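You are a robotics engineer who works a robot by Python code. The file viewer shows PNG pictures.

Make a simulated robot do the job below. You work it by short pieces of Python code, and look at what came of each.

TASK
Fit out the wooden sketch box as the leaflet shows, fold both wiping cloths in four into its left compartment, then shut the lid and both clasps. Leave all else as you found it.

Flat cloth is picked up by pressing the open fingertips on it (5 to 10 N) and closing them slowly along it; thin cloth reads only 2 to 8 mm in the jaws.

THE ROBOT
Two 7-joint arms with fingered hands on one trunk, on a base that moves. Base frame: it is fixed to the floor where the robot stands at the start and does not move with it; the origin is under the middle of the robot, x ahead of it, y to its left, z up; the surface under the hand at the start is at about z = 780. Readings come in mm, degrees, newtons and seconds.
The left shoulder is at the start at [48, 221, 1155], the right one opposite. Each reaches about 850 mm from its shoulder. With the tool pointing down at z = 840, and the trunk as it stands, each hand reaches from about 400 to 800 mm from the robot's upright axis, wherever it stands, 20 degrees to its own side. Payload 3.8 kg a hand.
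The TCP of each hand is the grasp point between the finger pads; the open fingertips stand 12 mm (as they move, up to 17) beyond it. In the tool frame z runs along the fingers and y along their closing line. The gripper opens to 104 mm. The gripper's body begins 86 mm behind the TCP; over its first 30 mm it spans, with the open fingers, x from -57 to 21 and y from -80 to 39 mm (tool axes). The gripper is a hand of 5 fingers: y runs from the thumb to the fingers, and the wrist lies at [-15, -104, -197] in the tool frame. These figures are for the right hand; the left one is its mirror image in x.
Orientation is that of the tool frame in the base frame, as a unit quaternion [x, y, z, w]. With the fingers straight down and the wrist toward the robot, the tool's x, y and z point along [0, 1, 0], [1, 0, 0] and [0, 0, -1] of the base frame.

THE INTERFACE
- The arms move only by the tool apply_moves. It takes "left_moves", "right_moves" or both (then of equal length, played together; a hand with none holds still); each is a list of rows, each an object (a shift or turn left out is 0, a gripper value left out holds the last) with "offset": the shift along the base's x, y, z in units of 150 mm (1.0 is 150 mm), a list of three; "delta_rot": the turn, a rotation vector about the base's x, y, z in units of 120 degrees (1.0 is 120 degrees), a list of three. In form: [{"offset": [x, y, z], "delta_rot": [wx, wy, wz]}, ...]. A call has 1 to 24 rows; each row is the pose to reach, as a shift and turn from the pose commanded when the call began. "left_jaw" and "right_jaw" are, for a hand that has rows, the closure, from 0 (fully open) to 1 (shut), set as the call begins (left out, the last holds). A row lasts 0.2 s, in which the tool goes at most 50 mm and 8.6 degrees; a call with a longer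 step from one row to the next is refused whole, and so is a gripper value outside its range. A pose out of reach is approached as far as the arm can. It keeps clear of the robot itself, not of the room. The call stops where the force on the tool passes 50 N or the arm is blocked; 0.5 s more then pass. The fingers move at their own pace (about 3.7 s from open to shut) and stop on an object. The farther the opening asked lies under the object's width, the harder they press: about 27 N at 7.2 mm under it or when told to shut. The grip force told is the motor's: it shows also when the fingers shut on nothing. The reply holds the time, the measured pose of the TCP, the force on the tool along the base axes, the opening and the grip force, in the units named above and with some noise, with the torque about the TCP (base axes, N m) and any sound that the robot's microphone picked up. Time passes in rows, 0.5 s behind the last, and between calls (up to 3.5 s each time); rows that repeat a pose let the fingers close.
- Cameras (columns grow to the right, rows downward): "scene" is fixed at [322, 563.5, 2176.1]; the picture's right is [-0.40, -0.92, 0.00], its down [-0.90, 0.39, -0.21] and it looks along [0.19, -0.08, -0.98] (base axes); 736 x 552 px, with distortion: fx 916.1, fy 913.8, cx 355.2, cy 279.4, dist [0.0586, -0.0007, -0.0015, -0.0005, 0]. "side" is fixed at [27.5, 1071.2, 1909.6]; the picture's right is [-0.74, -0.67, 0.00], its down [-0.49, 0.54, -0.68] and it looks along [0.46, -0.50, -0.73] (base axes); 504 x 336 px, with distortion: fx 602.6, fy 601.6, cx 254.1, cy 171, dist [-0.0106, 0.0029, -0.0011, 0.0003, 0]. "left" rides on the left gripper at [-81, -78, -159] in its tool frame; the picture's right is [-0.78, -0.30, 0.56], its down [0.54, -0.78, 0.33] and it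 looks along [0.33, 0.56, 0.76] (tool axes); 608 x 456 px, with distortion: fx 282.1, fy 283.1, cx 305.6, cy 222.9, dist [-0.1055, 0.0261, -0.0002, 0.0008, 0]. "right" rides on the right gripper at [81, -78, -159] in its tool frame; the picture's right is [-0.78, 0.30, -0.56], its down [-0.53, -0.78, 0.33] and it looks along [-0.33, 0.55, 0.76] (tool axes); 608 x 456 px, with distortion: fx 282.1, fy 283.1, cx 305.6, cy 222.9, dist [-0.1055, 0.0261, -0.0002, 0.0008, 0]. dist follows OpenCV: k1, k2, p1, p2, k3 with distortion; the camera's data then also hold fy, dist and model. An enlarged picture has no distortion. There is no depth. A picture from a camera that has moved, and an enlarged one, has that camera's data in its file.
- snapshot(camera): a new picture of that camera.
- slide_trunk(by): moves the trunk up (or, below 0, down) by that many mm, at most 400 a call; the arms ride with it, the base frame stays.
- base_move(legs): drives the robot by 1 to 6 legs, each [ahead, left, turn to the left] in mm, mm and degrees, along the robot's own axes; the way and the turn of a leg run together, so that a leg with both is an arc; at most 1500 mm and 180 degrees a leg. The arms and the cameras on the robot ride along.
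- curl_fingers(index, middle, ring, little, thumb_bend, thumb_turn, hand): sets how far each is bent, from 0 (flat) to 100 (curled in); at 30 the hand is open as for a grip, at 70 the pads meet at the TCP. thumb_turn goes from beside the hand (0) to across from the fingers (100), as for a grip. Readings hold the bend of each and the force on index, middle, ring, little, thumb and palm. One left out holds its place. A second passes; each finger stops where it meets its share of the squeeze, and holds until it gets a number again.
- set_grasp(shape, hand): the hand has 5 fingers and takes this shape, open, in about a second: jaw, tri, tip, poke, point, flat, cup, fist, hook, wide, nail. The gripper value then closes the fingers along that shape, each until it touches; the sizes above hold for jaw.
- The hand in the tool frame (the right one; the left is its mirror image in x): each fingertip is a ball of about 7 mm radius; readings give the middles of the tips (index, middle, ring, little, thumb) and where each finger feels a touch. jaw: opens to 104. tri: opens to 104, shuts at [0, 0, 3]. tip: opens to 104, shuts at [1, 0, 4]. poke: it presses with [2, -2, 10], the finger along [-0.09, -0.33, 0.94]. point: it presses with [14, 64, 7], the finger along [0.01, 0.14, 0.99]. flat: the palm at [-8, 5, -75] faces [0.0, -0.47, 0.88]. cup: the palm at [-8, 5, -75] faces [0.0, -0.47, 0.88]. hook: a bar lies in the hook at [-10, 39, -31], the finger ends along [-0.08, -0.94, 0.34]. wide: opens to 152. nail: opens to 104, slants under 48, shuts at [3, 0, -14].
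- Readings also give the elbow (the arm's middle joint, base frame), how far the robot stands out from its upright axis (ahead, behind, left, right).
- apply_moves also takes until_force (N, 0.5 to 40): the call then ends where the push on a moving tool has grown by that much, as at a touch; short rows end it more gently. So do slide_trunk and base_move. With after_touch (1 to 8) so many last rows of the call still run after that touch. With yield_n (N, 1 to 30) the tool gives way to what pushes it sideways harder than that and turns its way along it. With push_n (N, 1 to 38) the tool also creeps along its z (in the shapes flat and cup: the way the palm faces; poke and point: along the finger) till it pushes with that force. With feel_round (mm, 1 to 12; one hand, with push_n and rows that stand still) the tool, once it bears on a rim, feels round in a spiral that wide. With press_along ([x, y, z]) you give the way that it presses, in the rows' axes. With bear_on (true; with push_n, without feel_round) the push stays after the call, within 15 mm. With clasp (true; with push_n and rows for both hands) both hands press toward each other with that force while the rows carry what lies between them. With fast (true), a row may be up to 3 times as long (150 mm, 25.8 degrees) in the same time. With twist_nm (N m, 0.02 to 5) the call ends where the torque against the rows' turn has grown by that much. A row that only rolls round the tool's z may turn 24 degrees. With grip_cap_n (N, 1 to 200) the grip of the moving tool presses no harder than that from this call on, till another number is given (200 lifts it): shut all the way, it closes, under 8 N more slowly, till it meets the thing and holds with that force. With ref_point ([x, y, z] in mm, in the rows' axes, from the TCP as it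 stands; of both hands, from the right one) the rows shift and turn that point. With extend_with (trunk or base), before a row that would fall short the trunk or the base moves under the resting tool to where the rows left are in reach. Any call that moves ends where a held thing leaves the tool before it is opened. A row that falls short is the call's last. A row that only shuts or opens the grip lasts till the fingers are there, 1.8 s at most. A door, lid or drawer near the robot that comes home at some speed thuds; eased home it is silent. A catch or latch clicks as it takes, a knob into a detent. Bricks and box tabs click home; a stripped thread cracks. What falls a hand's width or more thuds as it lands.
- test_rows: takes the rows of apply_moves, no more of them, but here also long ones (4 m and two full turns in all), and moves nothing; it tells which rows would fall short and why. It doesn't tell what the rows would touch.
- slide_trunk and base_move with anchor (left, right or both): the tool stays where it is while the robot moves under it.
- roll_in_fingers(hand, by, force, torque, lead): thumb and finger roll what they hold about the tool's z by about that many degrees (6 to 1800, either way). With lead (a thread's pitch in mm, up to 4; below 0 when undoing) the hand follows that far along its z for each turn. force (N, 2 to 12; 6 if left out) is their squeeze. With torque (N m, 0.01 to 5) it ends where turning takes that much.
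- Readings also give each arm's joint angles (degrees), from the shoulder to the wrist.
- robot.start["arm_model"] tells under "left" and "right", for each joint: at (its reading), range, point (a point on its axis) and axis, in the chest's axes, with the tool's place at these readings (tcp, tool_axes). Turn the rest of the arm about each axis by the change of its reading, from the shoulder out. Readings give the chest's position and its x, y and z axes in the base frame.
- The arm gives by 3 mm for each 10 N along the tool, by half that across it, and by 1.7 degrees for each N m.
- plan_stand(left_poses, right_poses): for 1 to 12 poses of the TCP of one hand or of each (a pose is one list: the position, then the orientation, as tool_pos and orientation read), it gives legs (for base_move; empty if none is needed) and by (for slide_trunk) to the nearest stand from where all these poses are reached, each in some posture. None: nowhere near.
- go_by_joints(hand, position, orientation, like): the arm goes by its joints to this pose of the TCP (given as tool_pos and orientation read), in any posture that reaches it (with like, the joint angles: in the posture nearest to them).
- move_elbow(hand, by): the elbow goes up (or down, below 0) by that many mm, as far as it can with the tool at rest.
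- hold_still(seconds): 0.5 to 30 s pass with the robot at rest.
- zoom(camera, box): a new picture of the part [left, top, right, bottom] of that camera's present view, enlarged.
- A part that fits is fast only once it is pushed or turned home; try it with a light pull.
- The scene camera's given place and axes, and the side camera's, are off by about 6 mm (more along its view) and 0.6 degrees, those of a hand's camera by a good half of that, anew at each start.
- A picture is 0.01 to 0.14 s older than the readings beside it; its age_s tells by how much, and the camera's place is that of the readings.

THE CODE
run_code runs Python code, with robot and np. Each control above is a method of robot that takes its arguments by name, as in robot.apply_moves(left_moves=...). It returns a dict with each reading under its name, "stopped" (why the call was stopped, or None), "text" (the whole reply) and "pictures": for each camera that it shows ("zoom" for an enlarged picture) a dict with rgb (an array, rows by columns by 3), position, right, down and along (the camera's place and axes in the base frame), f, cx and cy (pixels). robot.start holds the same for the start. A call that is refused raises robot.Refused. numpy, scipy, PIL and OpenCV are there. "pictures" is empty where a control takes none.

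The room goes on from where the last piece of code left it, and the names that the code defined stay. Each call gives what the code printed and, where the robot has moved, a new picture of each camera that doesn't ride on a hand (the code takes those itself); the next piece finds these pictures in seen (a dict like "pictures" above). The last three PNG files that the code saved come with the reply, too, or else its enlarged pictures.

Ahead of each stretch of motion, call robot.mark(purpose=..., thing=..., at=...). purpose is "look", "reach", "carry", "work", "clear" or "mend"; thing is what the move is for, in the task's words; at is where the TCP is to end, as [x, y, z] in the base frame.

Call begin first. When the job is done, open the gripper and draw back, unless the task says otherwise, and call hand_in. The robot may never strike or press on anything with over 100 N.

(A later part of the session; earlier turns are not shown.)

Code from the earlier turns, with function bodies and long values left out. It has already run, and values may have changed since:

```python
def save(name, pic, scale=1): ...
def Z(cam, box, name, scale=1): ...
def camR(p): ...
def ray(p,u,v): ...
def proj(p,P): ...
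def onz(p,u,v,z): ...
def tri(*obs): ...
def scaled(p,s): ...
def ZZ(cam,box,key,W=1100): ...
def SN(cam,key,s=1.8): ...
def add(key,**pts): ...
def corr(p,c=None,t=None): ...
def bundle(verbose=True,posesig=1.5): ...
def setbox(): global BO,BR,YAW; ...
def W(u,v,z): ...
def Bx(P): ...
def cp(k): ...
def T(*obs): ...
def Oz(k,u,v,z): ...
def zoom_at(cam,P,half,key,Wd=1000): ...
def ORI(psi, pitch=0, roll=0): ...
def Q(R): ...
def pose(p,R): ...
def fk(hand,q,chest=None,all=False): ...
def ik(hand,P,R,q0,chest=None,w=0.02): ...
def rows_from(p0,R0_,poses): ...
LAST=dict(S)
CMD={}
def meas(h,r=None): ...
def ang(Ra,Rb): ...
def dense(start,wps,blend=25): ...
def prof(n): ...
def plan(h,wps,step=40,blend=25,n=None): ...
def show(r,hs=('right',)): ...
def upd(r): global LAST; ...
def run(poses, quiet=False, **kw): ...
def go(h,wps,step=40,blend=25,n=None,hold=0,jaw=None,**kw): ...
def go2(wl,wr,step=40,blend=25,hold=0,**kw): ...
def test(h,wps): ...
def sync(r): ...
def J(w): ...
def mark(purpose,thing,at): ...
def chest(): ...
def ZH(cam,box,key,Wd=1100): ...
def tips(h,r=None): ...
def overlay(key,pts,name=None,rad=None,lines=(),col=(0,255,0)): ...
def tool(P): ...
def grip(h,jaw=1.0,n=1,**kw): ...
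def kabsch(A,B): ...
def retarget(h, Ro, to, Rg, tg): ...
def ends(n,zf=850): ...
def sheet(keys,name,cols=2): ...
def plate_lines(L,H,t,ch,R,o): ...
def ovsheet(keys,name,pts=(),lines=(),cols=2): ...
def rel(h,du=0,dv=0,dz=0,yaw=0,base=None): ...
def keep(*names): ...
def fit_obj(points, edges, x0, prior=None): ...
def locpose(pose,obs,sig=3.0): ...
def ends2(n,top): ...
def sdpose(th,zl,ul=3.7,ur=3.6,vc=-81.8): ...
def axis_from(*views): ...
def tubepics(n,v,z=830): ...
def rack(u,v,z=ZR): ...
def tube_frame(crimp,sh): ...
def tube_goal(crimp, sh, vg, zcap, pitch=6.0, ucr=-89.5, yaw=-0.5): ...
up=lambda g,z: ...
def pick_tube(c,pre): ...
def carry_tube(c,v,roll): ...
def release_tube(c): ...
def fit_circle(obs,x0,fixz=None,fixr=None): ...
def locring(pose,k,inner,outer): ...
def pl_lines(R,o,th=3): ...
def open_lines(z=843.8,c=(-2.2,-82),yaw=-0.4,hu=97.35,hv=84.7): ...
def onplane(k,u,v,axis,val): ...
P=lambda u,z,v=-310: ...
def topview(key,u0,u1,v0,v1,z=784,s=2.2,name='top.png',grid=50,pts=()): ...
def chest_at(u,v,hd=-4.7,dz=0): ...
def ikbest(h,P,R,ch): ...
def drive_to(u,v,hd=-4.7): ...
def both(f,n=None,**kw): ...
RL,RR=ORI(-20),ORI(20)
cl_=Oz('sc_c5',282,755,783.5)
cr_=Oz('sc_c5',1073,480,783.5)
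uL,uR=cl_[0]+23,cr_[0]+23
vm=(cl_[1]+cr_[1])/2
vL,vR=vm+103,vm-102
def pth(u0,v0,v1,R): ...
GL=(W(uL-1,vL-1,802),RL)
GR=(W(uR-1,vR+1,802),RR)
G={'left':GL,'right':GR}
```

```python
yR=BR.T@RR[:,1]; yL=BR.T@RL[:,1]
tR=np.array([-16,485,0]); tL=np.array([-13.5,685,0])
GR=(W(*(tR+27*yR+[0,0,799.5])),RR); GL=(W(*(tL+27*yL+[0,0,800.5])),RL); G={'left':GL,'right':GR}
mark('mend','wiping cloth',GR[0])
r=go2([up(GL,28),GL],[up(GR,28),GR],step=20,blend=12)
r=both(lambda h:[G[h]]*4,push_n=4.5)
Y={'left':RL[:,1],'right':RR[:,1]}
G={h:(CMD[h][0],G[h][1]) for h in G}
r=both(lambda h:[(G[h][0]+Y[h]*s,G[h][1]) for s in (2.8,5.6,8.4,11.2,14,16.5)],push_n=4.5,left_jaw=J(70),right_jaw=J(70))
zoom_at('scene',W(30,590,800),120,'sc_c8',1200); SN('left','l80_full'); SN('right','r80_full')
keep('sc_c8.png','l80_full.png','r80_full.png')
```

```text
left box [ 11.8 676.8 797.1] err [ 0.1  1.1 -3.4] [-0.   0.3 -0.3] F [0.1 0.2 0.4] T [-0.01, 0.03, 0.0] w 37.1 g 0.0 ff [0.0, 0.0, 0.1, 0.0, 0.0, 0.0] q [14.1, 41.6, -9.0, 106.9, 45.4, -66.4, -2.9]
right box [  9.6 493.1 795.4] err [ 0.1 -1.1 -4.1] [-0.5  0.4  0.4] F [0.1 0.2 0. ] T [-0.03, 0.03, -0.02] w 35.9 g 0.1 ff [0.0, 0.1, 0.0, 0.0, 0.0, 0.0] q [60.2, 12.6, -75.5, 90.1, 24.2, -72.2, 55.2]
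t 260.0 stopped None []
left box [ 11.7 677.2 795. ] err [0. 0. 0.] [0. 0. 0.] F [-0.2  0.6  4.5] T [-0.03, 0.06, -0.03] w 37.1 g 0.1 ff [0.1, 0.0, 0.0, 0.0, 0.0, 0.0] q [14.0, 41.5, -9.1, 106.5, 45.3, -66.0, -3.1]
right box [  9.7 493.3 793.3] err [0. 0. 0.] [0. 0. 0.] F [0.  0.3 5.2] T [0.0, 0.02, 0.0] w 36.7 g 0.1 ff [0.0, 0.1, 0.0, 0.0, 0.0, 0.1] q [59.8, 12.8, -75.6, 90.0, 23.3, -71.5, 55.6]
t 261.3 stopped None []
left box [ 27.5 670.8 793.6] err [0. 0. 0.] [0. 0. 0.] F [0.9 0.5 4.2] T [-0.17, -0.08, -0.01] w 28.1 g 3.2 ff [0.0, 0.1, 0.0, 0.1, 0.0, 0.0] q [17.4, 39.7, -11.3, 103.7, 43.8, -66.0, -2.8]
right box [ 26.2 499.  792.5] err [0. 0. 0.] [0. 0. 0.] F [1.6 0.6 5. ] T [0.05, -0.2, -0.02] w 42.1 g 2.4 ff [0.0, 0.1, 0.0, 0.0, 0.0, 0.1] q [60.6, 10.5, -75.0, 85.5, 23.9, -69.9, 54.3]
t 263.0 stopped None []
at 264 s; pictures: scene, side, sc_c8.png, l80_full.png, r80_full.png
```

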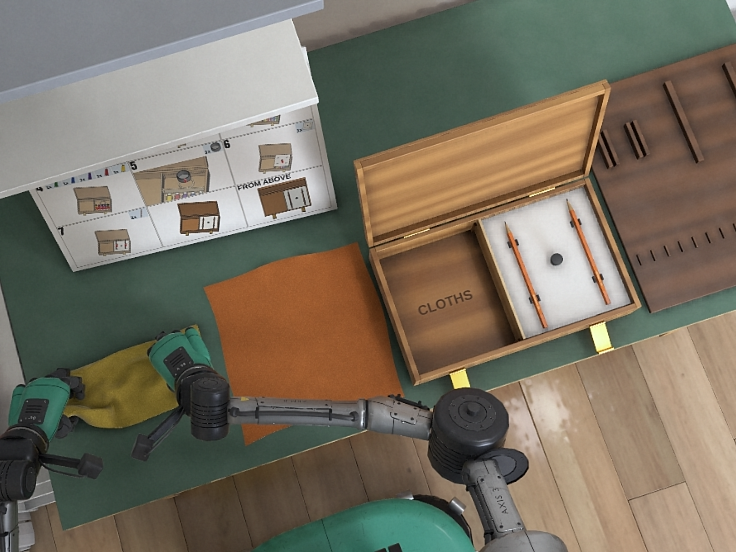

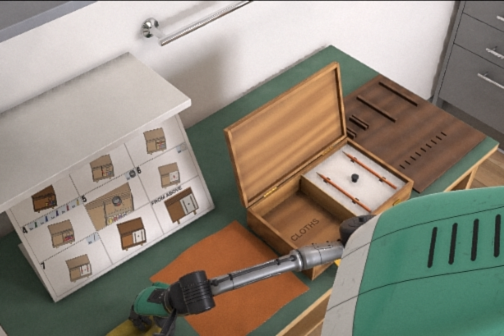

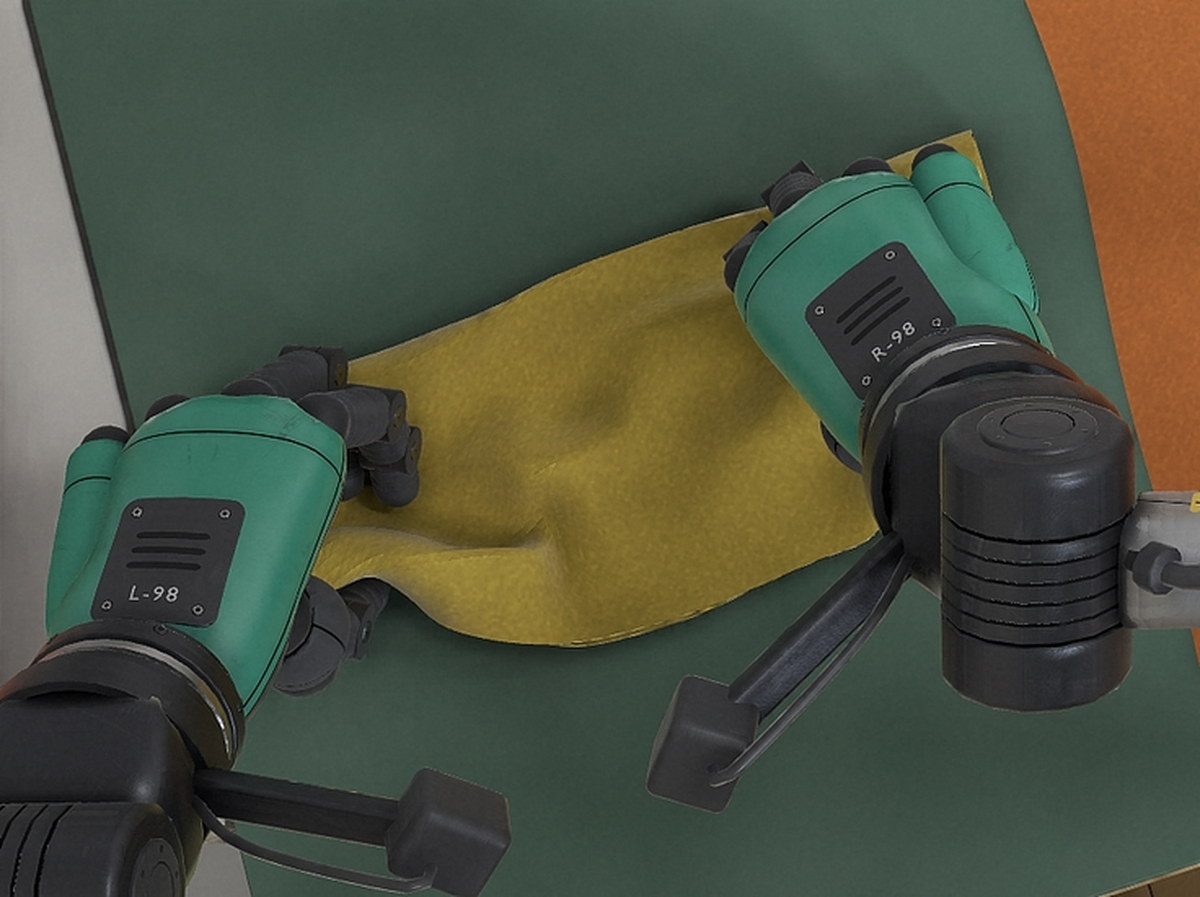

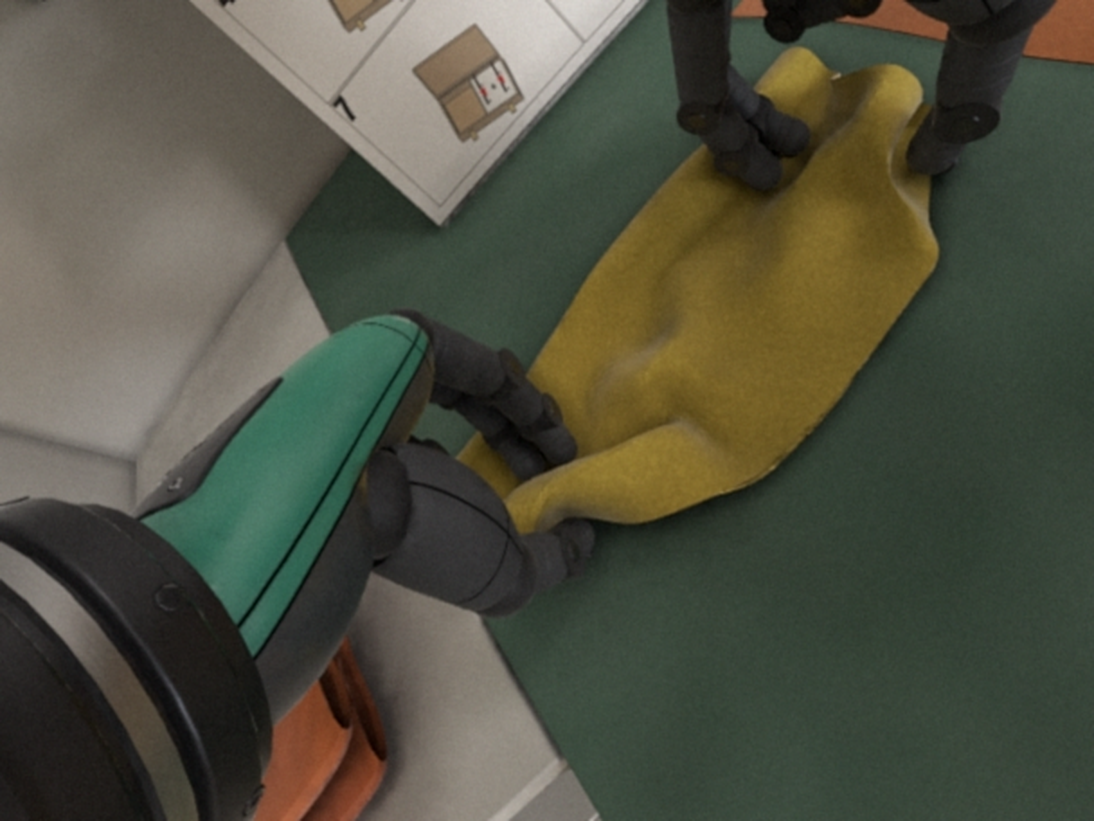

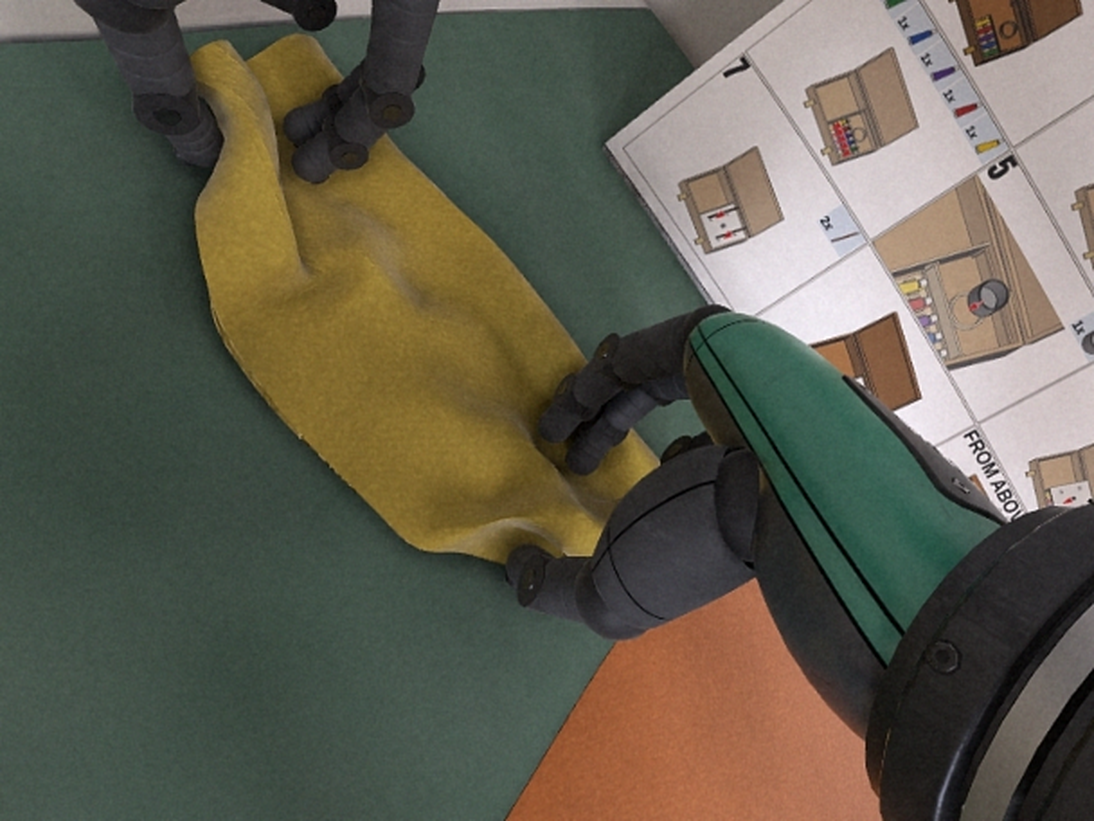

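```python
G={h:(CMD[h][0],G[h][1]) for h in G}
r=both(lambda h:[(G[h][0]-Y[h]*s,G[h][1]) for s in (3,6,9,12,15)],push_n=3.5)
SN('left','l81_full'); SN('right','r81_full')
G={h:(CMD[h][0],G[h][1]) for h in G}
r=go2([up(G['left'],25),(W(10,700,870),ORI(-30))],[up(G['right'],25),(W(0,450,880),ORI(30))],step=22)
zoom_at('scene',W(30,590,800),120,'sc_c9',1200); SN('left','l82_full'); SN('right','r82_full')
topview('sc_c9',-80,130,420,740,z=787,s=3.6,grid=25)
keep('top.png','l82_full.png','r82_full.png')
```

```text
left box [ 13.7 675.8 795.1] err [0. 0. 0.] [0. 0. 0.] F [ 1.7 -0.8  4.2] T [-0.08, -0.06, -0.05] w 26.5 g 0.8 ff [0.1, 0.0, 0.0, 0.0, 0.1, 0.0] q [14.1, 41.2, -9.3, 106.5, 44.7, -65.6, -2.5]
right box [ 12.6 494.4 793.1] err [0. 0. 0.] [0. 0. 0.] F [2.  0.6 5.3] T [0.03, -0.07, 0.03] w 39.4 g 1.4 ff [0.0, 0.1, 0.0, 0.0, 0.0, 0.1] q [59.7, 12.2, -75.2, 89.2, 23.2, -71.5, 55.3]
t 265.0 stopped None []
left box [  9.3 701.2 868. ] err [-0.6  1.3 -2. ] [ 0.3  0.2 -0.1] F [-0.1  0.2 -0.2] T [-0.05, -0.02, 0.0] w 73.7 g 0.0 ff [0.1, 0.0, 0.0, 0.0, 0.0, 0.1] q [19.2, 48.1, -4.3, 107.8, 60.4, -74.3, -13.5]
right box [ -1.4 449.  877.7] err [-1.5 -0.9 -2.3] [-0.1  0.5  0.2] F [ 0.1  0.1 -0.4] T [0.0, -0.02, 0.0] w 67.1 g 0.1 ff [0.0, 0.0, 0.0, 0.0, 0.1, 0.0] q [64.7, 23.8, -68.9, 104.9, 37.7, -75.7, 43.2]
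t 266.9 stopped None []
at 267 s; pictures: scene, side, l82_full.png, r82_full.png, top.png
```

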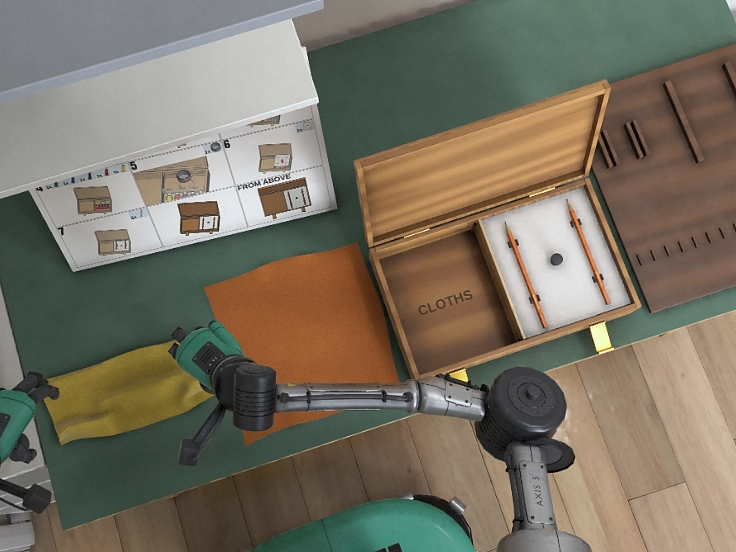

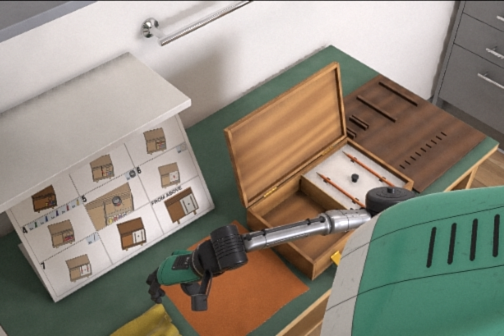

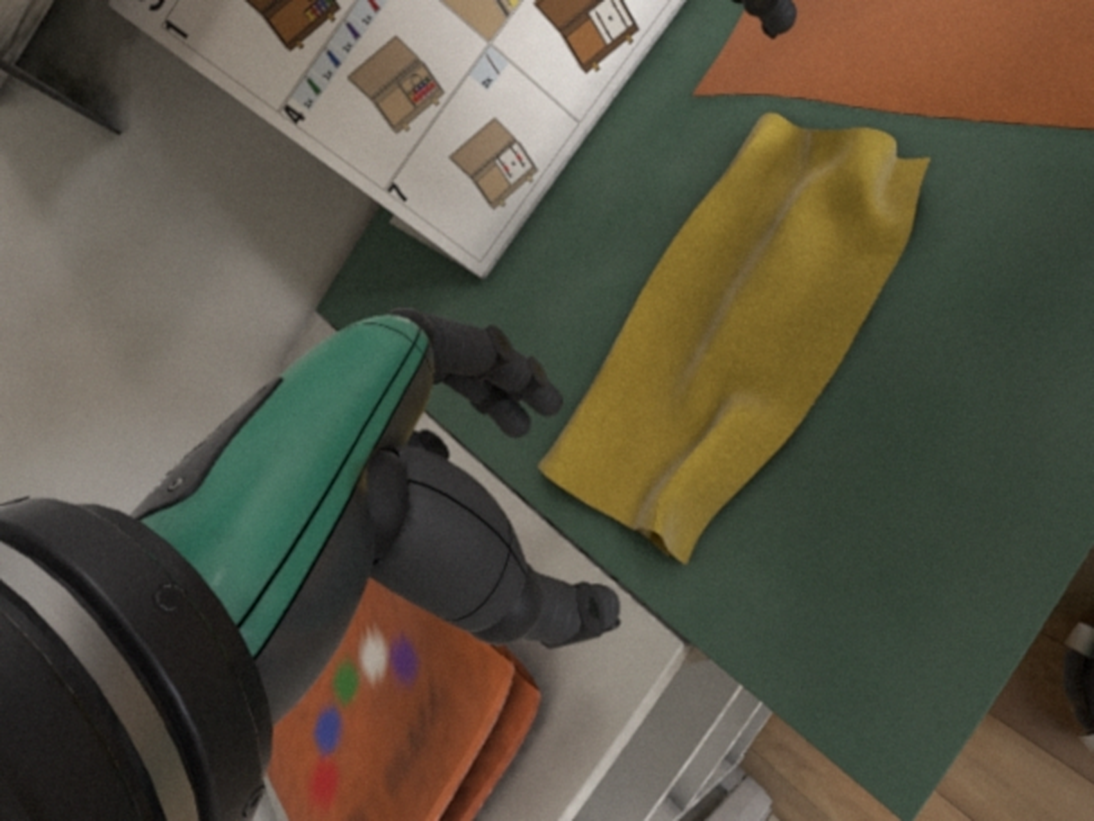

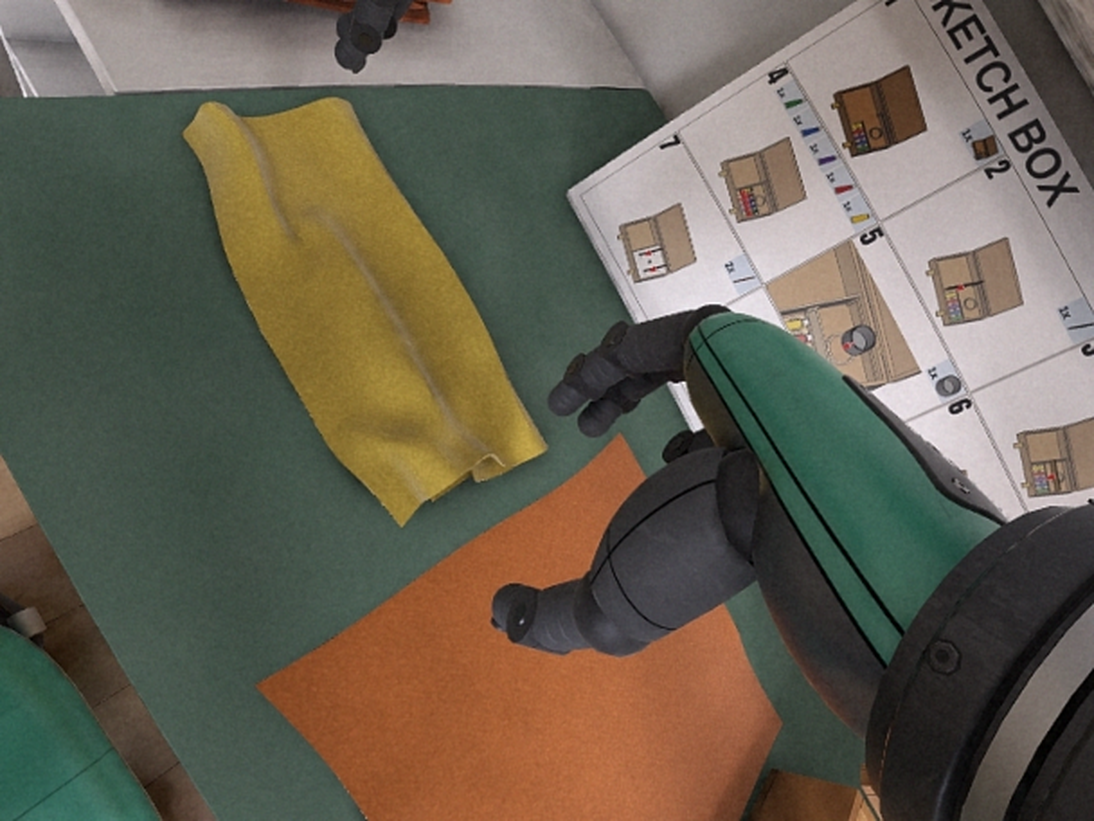

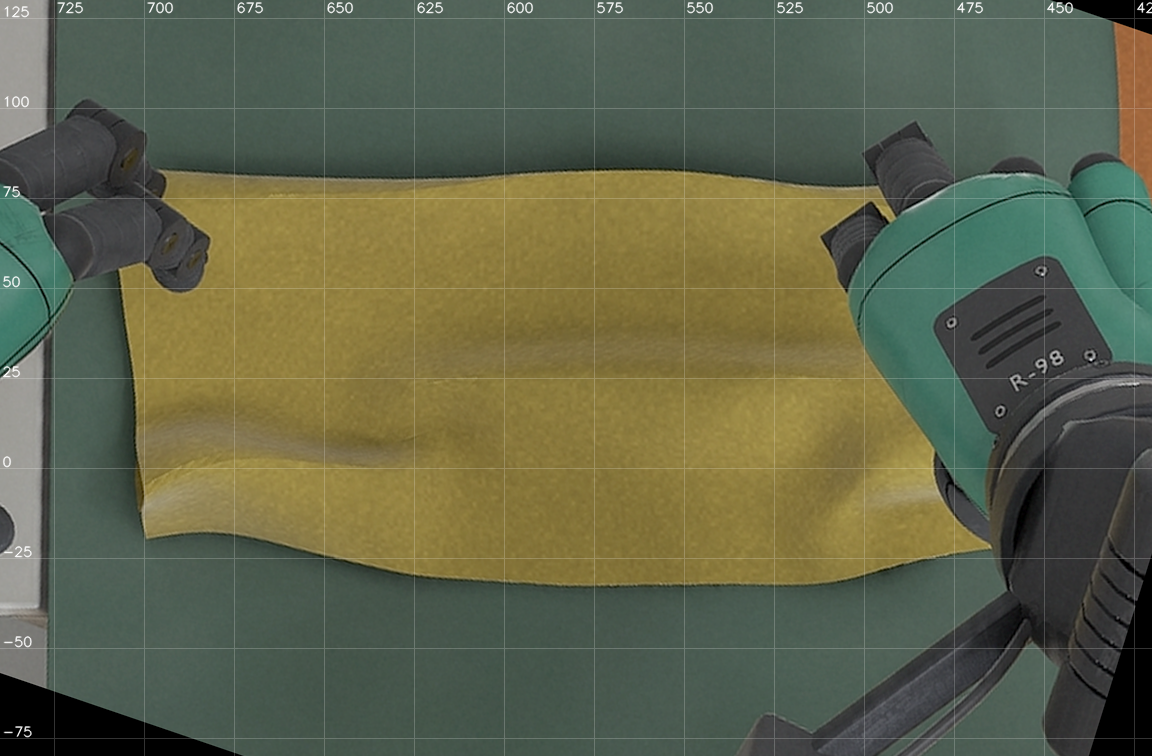

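```python
print('ends',Oz('r82_full',403,527,784),Oz('r82_full',547,449,788),Oz('r82_full',183,133,784),Oz('l82_full',686,564,784),Oz('l82_full',540,467,788),Oz('l82_full',930,158,784))
g=(W(25,586,796),ORI(90))
wr=[(W(10,530,870),ORI(65)),up(g,45),g]
test('right',wr)
ch=chest(); q=np.array(LAST['right_joint angles'])
for u,v,z,ps,pt in [(25,586,796,90,0),(25,586,930,90,0),(0,450,990,70,0),(-30,250,1000,30,0),(-70,87,990,0,0),(-70,87,920,0,0),(10,87,805,0,20),(70,87,920,0,0),(-10,87,805,0,-20)]:
    q,e=ik('right',W(u,v,z),ORI(ps,pt),q,ch); print((u,v,z,ps,pt),q.round(),round(e,1),Bx(fk('right',q,ch,True)[2][3]).round())
keep()
```

```text
ends [-21.9 461.9 784. ] [ 77.6 452.5 788. ] [-19.  699.6 784. ] [-20.9 702.5 784. ] [ 81.3 708.1 788. ] [-22.1 468.7 784. ]
every row is in reach
right fingertips at the last pose, as now bent (base frame): [[576.0, 883.0, 789.0], [593.0, 882.0, 789.0], [604.0, 832.0, 850.0], [616.0, 831.0, 856.0], [577.0, 798.0, 791.0]]
(25, 586, 796, 90, 0) [ 64. -11. -58.  45.  68. -64. -50.] 0.1 [-199.  256. 1017.]
(25, 586, 930, 90, 0) [ 74.  -8. -54.  57.  70. -76. -38.] 0.0 [-176.  242. 1059.]
(0, 450, 990, 70, 0) [ 65.  16. -46.  97.  64. -86.  -9.] 0.0 [-189.  115. 1023.]
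(-30, 250, 1000, 30, 0) [ 45.  43. -23. 127.  56. -95.  20.] 0.0 [-283.  -15.  998.]
(-70, 87, 990, 0, 0) [  15.   44.   15.  136.   46. -104.   23.] 0.0 [-385.  -33.  957.]
(-70, 87, 920, 0, 0) [  2.  39.  15. 136.  38. -92.  19.] 0.0 [-433.  -18.  935.]
(10, 87, 805, 0, 20) [ 26.  31.  -7.  98.  31. -95.  11.] 0.0 [-332.   26.  929.]
(70, 87, 920, 0, 0) [ 32.  32.  -3. 106.  30. -90.  11.] 0.0 [-310.   21.  944.]
(-10, 87, 805, 0, -20) [-11.  21.  10. 123.  20. -49.   5.] 0.0 [-499.   60.  892.]
at 267 s; pictures: scene, side
```

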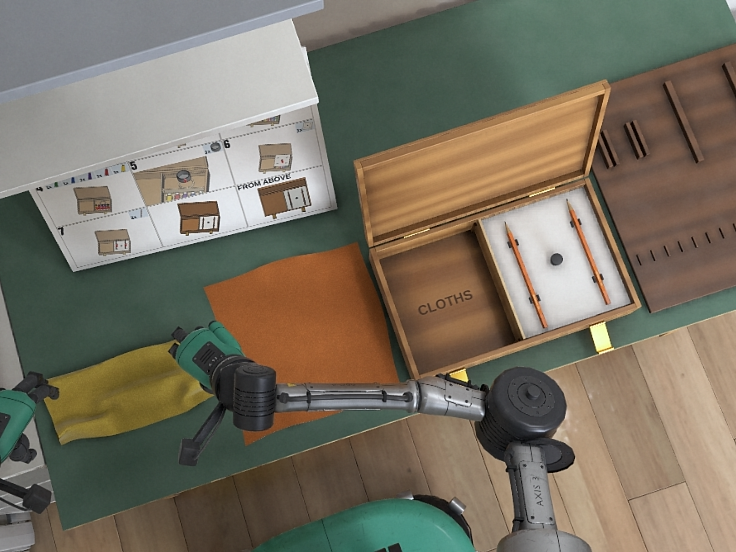

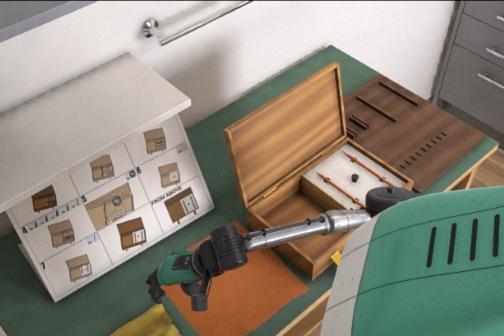

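```python
R90=ORI(90); g=(W(25,582,799),R90)
mark('reach','wiping cloth',W(25,582,794))
r=go2([(W(-45,770,900),ORI(-35))],[(W(10,525,872),ORI(65)),up(g,42),g],right_jaw=J(48),left_jaw=J(38),step=34)
print(r['right_fingertips'])
r=run({'right':[g]*5},push_n=6.5)
r=run({'right':[CMD['right']]*6},push_n=6.5,right_jaw=1.0,grip_cap_n=7.5); print(r['right_fingertips'])
zoom_at('scene',W(30,590,800),120,'sc_c10',1200); SN('left','l83_full'); SN('right','r83_full')
keep('sc_c10.png','l83_full.png','r83_full.png')
```

```text
left box [-45.7 770.5 898. ] err [-0.7  0.6 -2. ] [ 0.3 -0.1 -0.1] F [0.3 0.2 0.1] T [-0.03, 0.05, -0.02] w 36.7 g 0.0 ff [0.1, 0.1, 0.0, 0.0, 0.1, 0.1] q [3.2, 54.0, 16.8, 110.9, 74.7, -78.0, -26.4]
right box [ 23.1 581.4 796.2] err [-1.9 -0.4 -2.8] [-0.3  0.2  0.1] F [0.  0.1 0. ] T [-0.01, 0.01, 0.01] w 47.2 g 0.0 ff [0.0, 0.0, 0.1, 0.0, 0.1, 0.1] q [73.2, -6.5, -78.4, 46.1, 89.3, -55.8, -47.3]
t 270.0 stopped None []
[[8.1, 30.7, 3.5], [-9.0, 31.2, 4.5], [-25.6, -6.6, -56.3], [-36.3, -10.0, -62.0], [0.4, -33.0, 2.3]]
right box [ 23.5 581.3 792.5] err [0. 0. 0.] [0. 0. 0.] F [-0.4 -0.6  5.8] T [0.0, 0.02, -0.01] w 48.0 g 0.0 ff [0.0, 0.0, 0.1, 0.0, 0.0, 0.0] q [72.7, -6.7, -78.1, 45.5, 89.2, -55.4, -48.0]
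t 271.5 stopped None []
right box [ 23.6 581.  792.7] err [0. 0. 0.] [0. 0. 0.] F [ 1.3 -0.8  5.8] T [-0.04, -0.02, 0.01] w 0.0 g 7.8 ff [0.0, 0.0, 0.0, 0.0, 0.0, 0.0] q [72.8, -6.6, -78.1, 45.7, 89.0, -55.5, -47.7]
t 275.5 stopped None []
[[8.2, 3.5, 2.4], [-7.8, 1.2, 3.6], [-24.9, -5.3, -64.8], [-37.0, -5.7, -69.8], [0.3, -10.2, 3.1]]
at 276 s; pictures: scene, side, sc_c10.png, l83_full.png, r83_full.png
```

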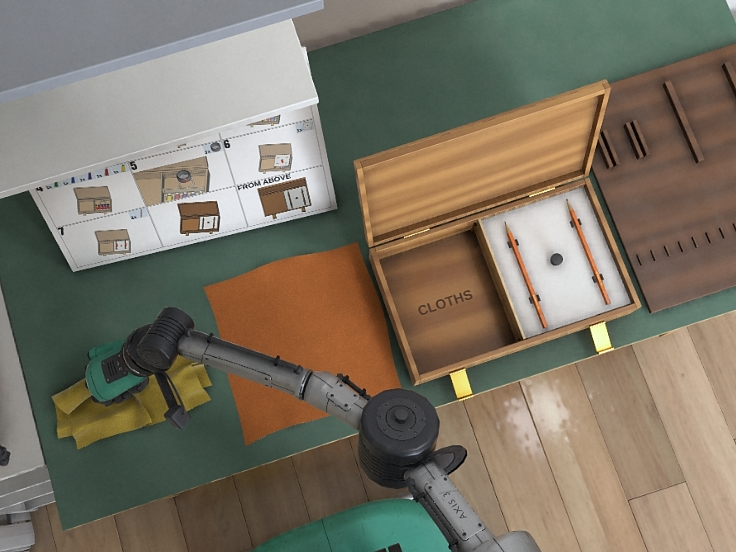

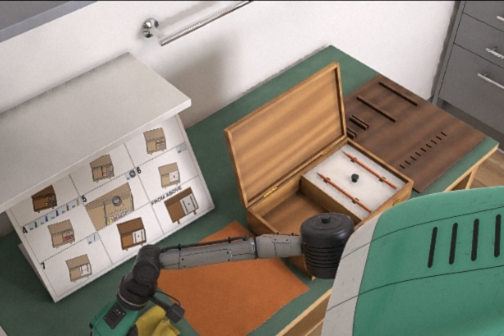

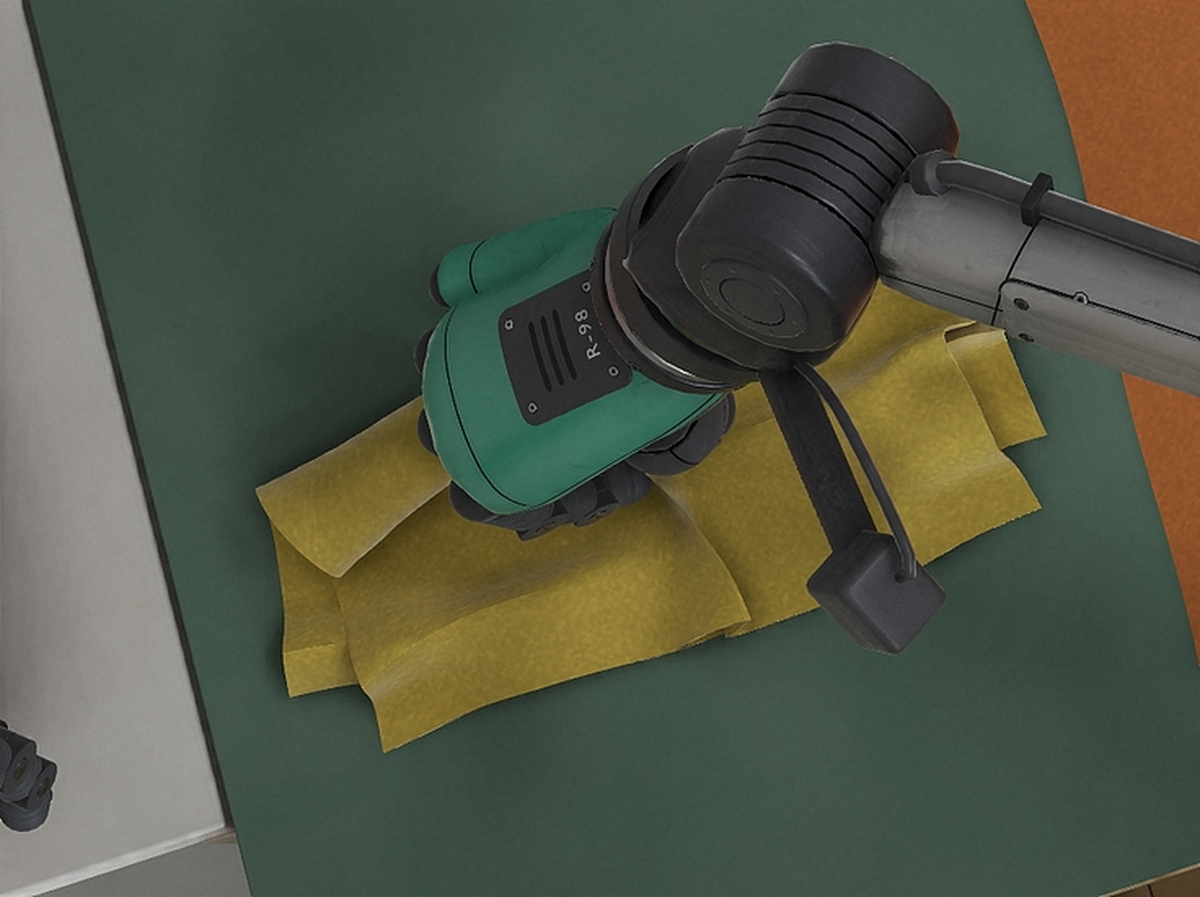

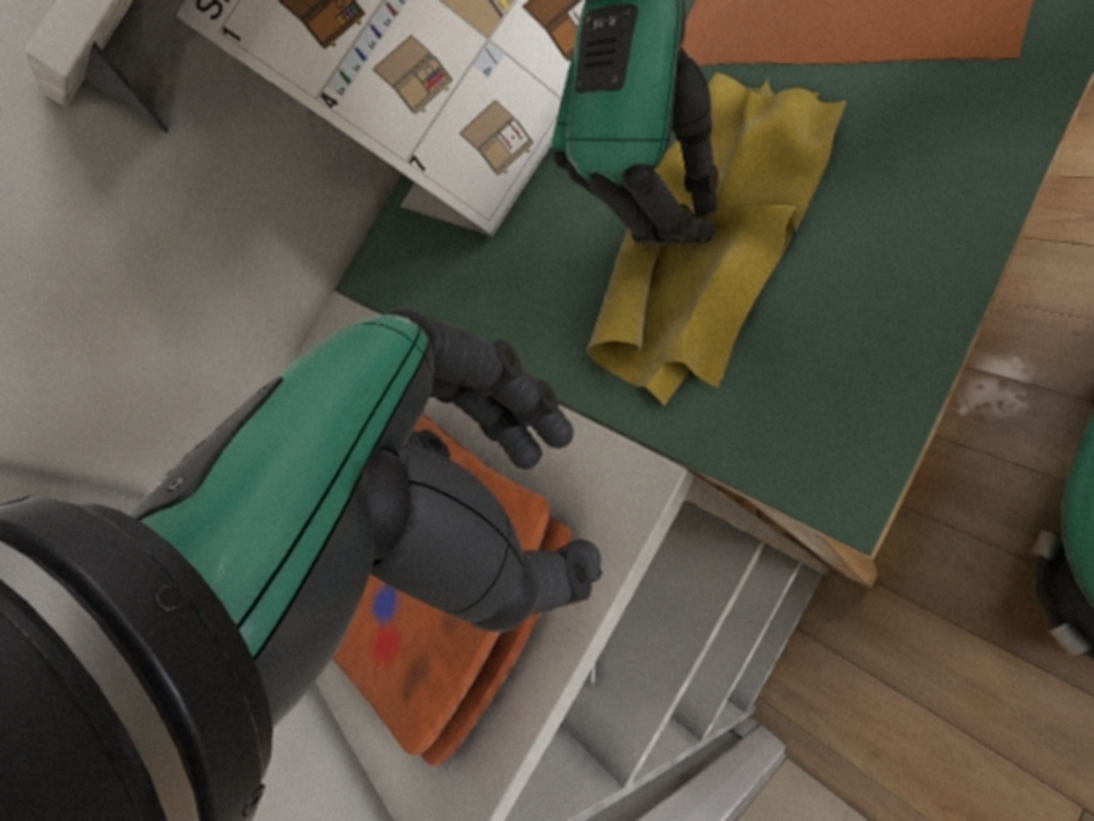

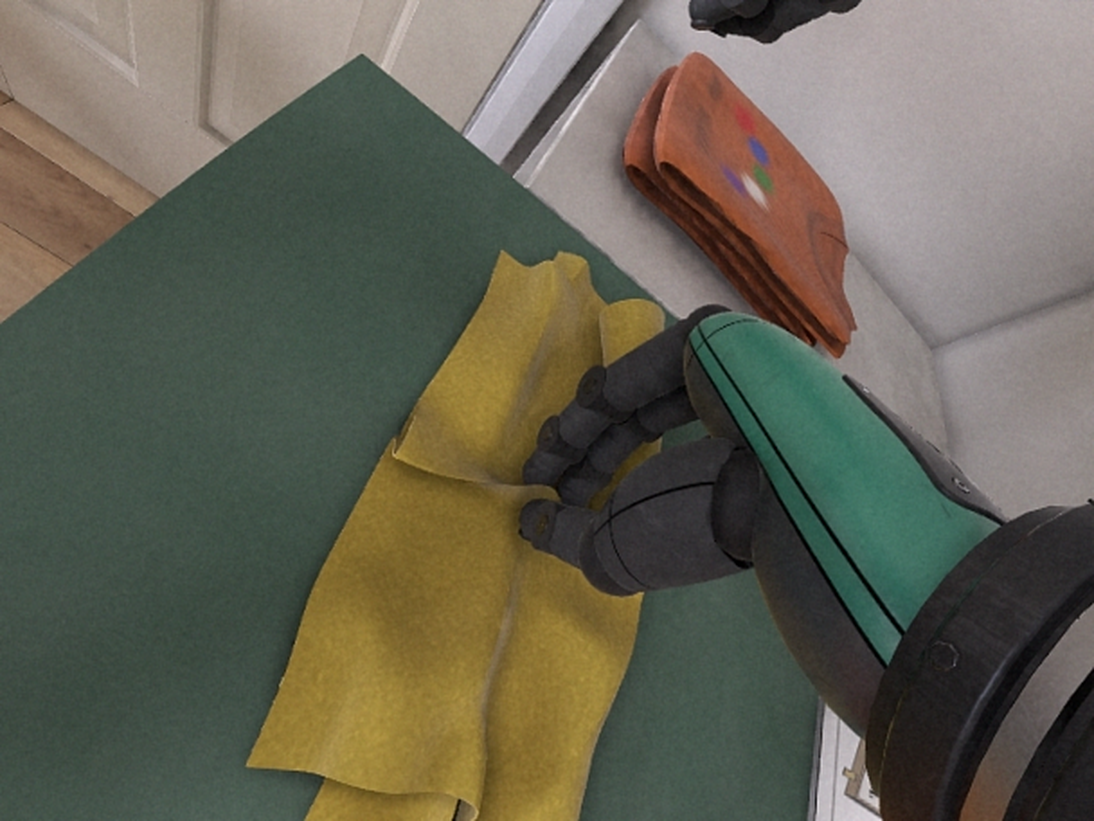

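```python
for n,uv in dict(botL=(289,697),botR=(1046,435),topL=(384,752),topR=(1041,508),creaseL=(257,488),pleat=(748,618)).items(): print(n,Oz('sc_c10',*uv,786))
topview('sc_c10',-80,130,420,740,z=787,s=3.6,grid=25)
ZH('right',[190,200,340,320],'r83_z',1000); ZH('left',[310,30,490,240],'l83_z',900)
keep('top.png','r83_z.png','l83_z.png')
```

```text
botL [ -8.  701.8 786. ]
botR [ -6.5 463.8 786. ]
topL [-33. 679. 786.]
topR [-27.  471.7 786. ]
creaseL [ 55.5 694.9 786. ]
pleat [-30.  564.7 786. ]
at 276 s; pictures: top.png, r83_z.png, l83_z.png
```

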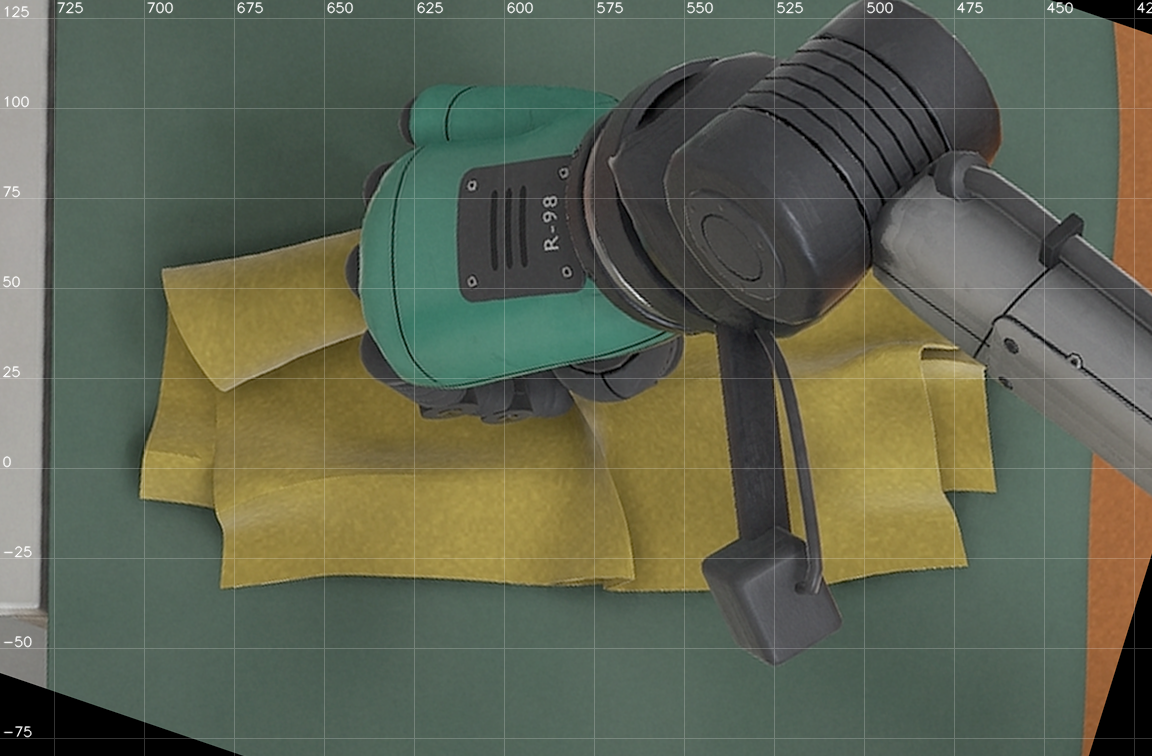

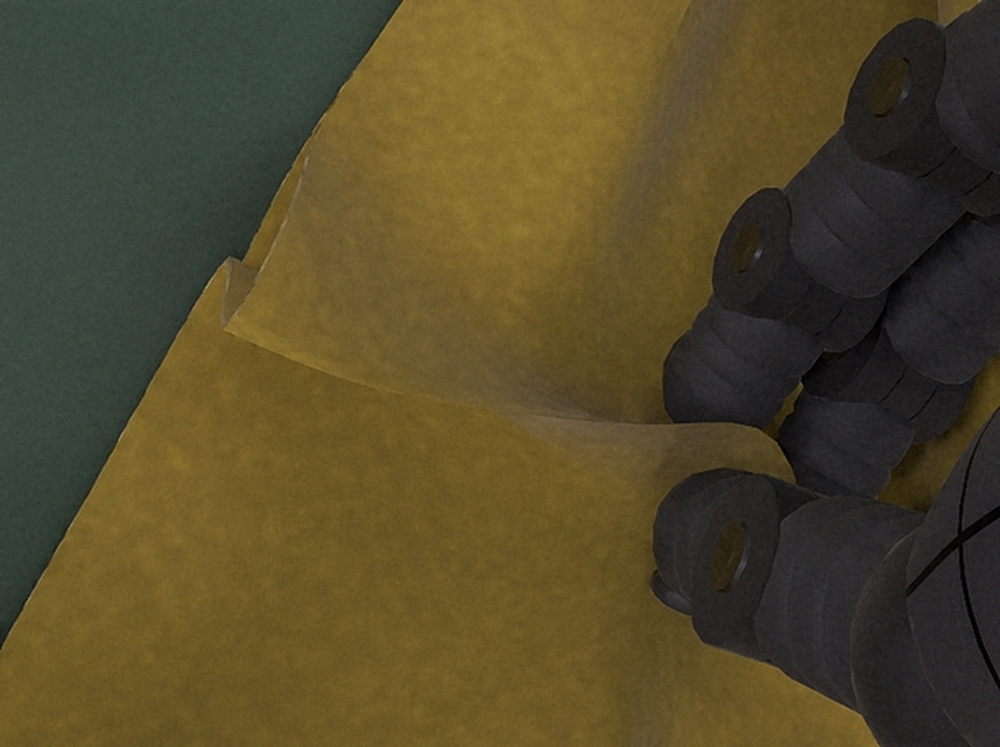

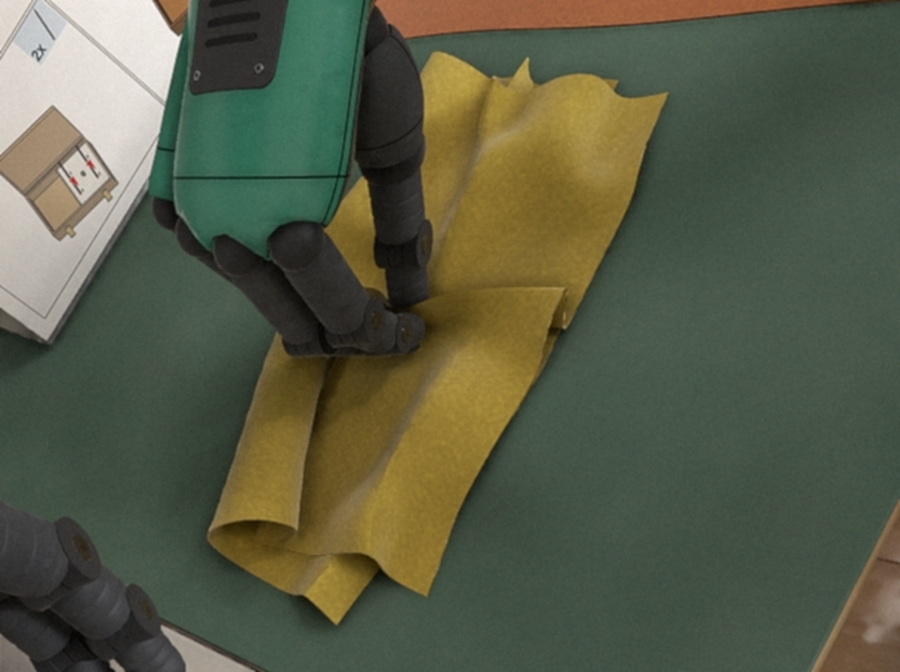

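```python
mark('mend','wiping cloth',W(0,495,830))
a=(CMD['right'][0],R90)
r=run({'right':[up(a,z) for z in (3,5,7,10,18,32)]},right_jaw=J(38))
r=go2([(W(-35,740,885),ORI(-30))],[(W(0,520,872),ORI(60)),(W(-25,455,872),ORI(30))],step=34)
zoom_at('scene',W(30,590,800),120,'sc_c11',1200); SN('left','l84_full'); SN('right','r84_full')
topview('sc_c11',-80,130,420,740,z=787,s=3.6,grid=25)
keep('top.png','l84_full.png','r84_full.png')
```

```text
right box [ 23.7 580.8 821.7] err [ 0.  -0.2 -3. ] [-0.3  0.2  0. ] F [ 0.2  0.2 -0.3] T [-0.02, 0.03, 0.01] w 38.6 g 0.0 ff [0.0, 0.0, 0.0, 0.1, 0.0, 0.1] q [78.9, -4.2, -84.7, 50.1, 96.4, -54.5, -44.1]
t 277.1 stopped None []
left box [-35.6 740.3 883.4] err [-0.6  0.3 -1.6] [ 0.3  0.2 -0.3] F [0.2 0.6 0.2] T [-0.08, 0.04, -0.04] w 36.7 g 0.0 ff [0.1, 0.0, 0.0, 0.0, 0.1, 0.1] q [5.1, 52.6, 10.7, 114.1, 67.4, -75.0, -16.8]
right box [-26.  455.1 869. ] err [-1.   0.2 -3. ] [0.3 0.2 0. ] F [ 0.1  0.2 -0.1] T [-0.02, 0.0, -0.02] w 38.6 g 0.0 ff [0.0, 0.0, 0.0, 0.1, 0.0, 0.1] q [87.3, 27.2, -94.9, 109.1, 45.8, -63.9, 63.1]
t 280.0 stopped None []
at 280 s; pictures: scene, side, l84_full.png, r84_full.png, top.png
```

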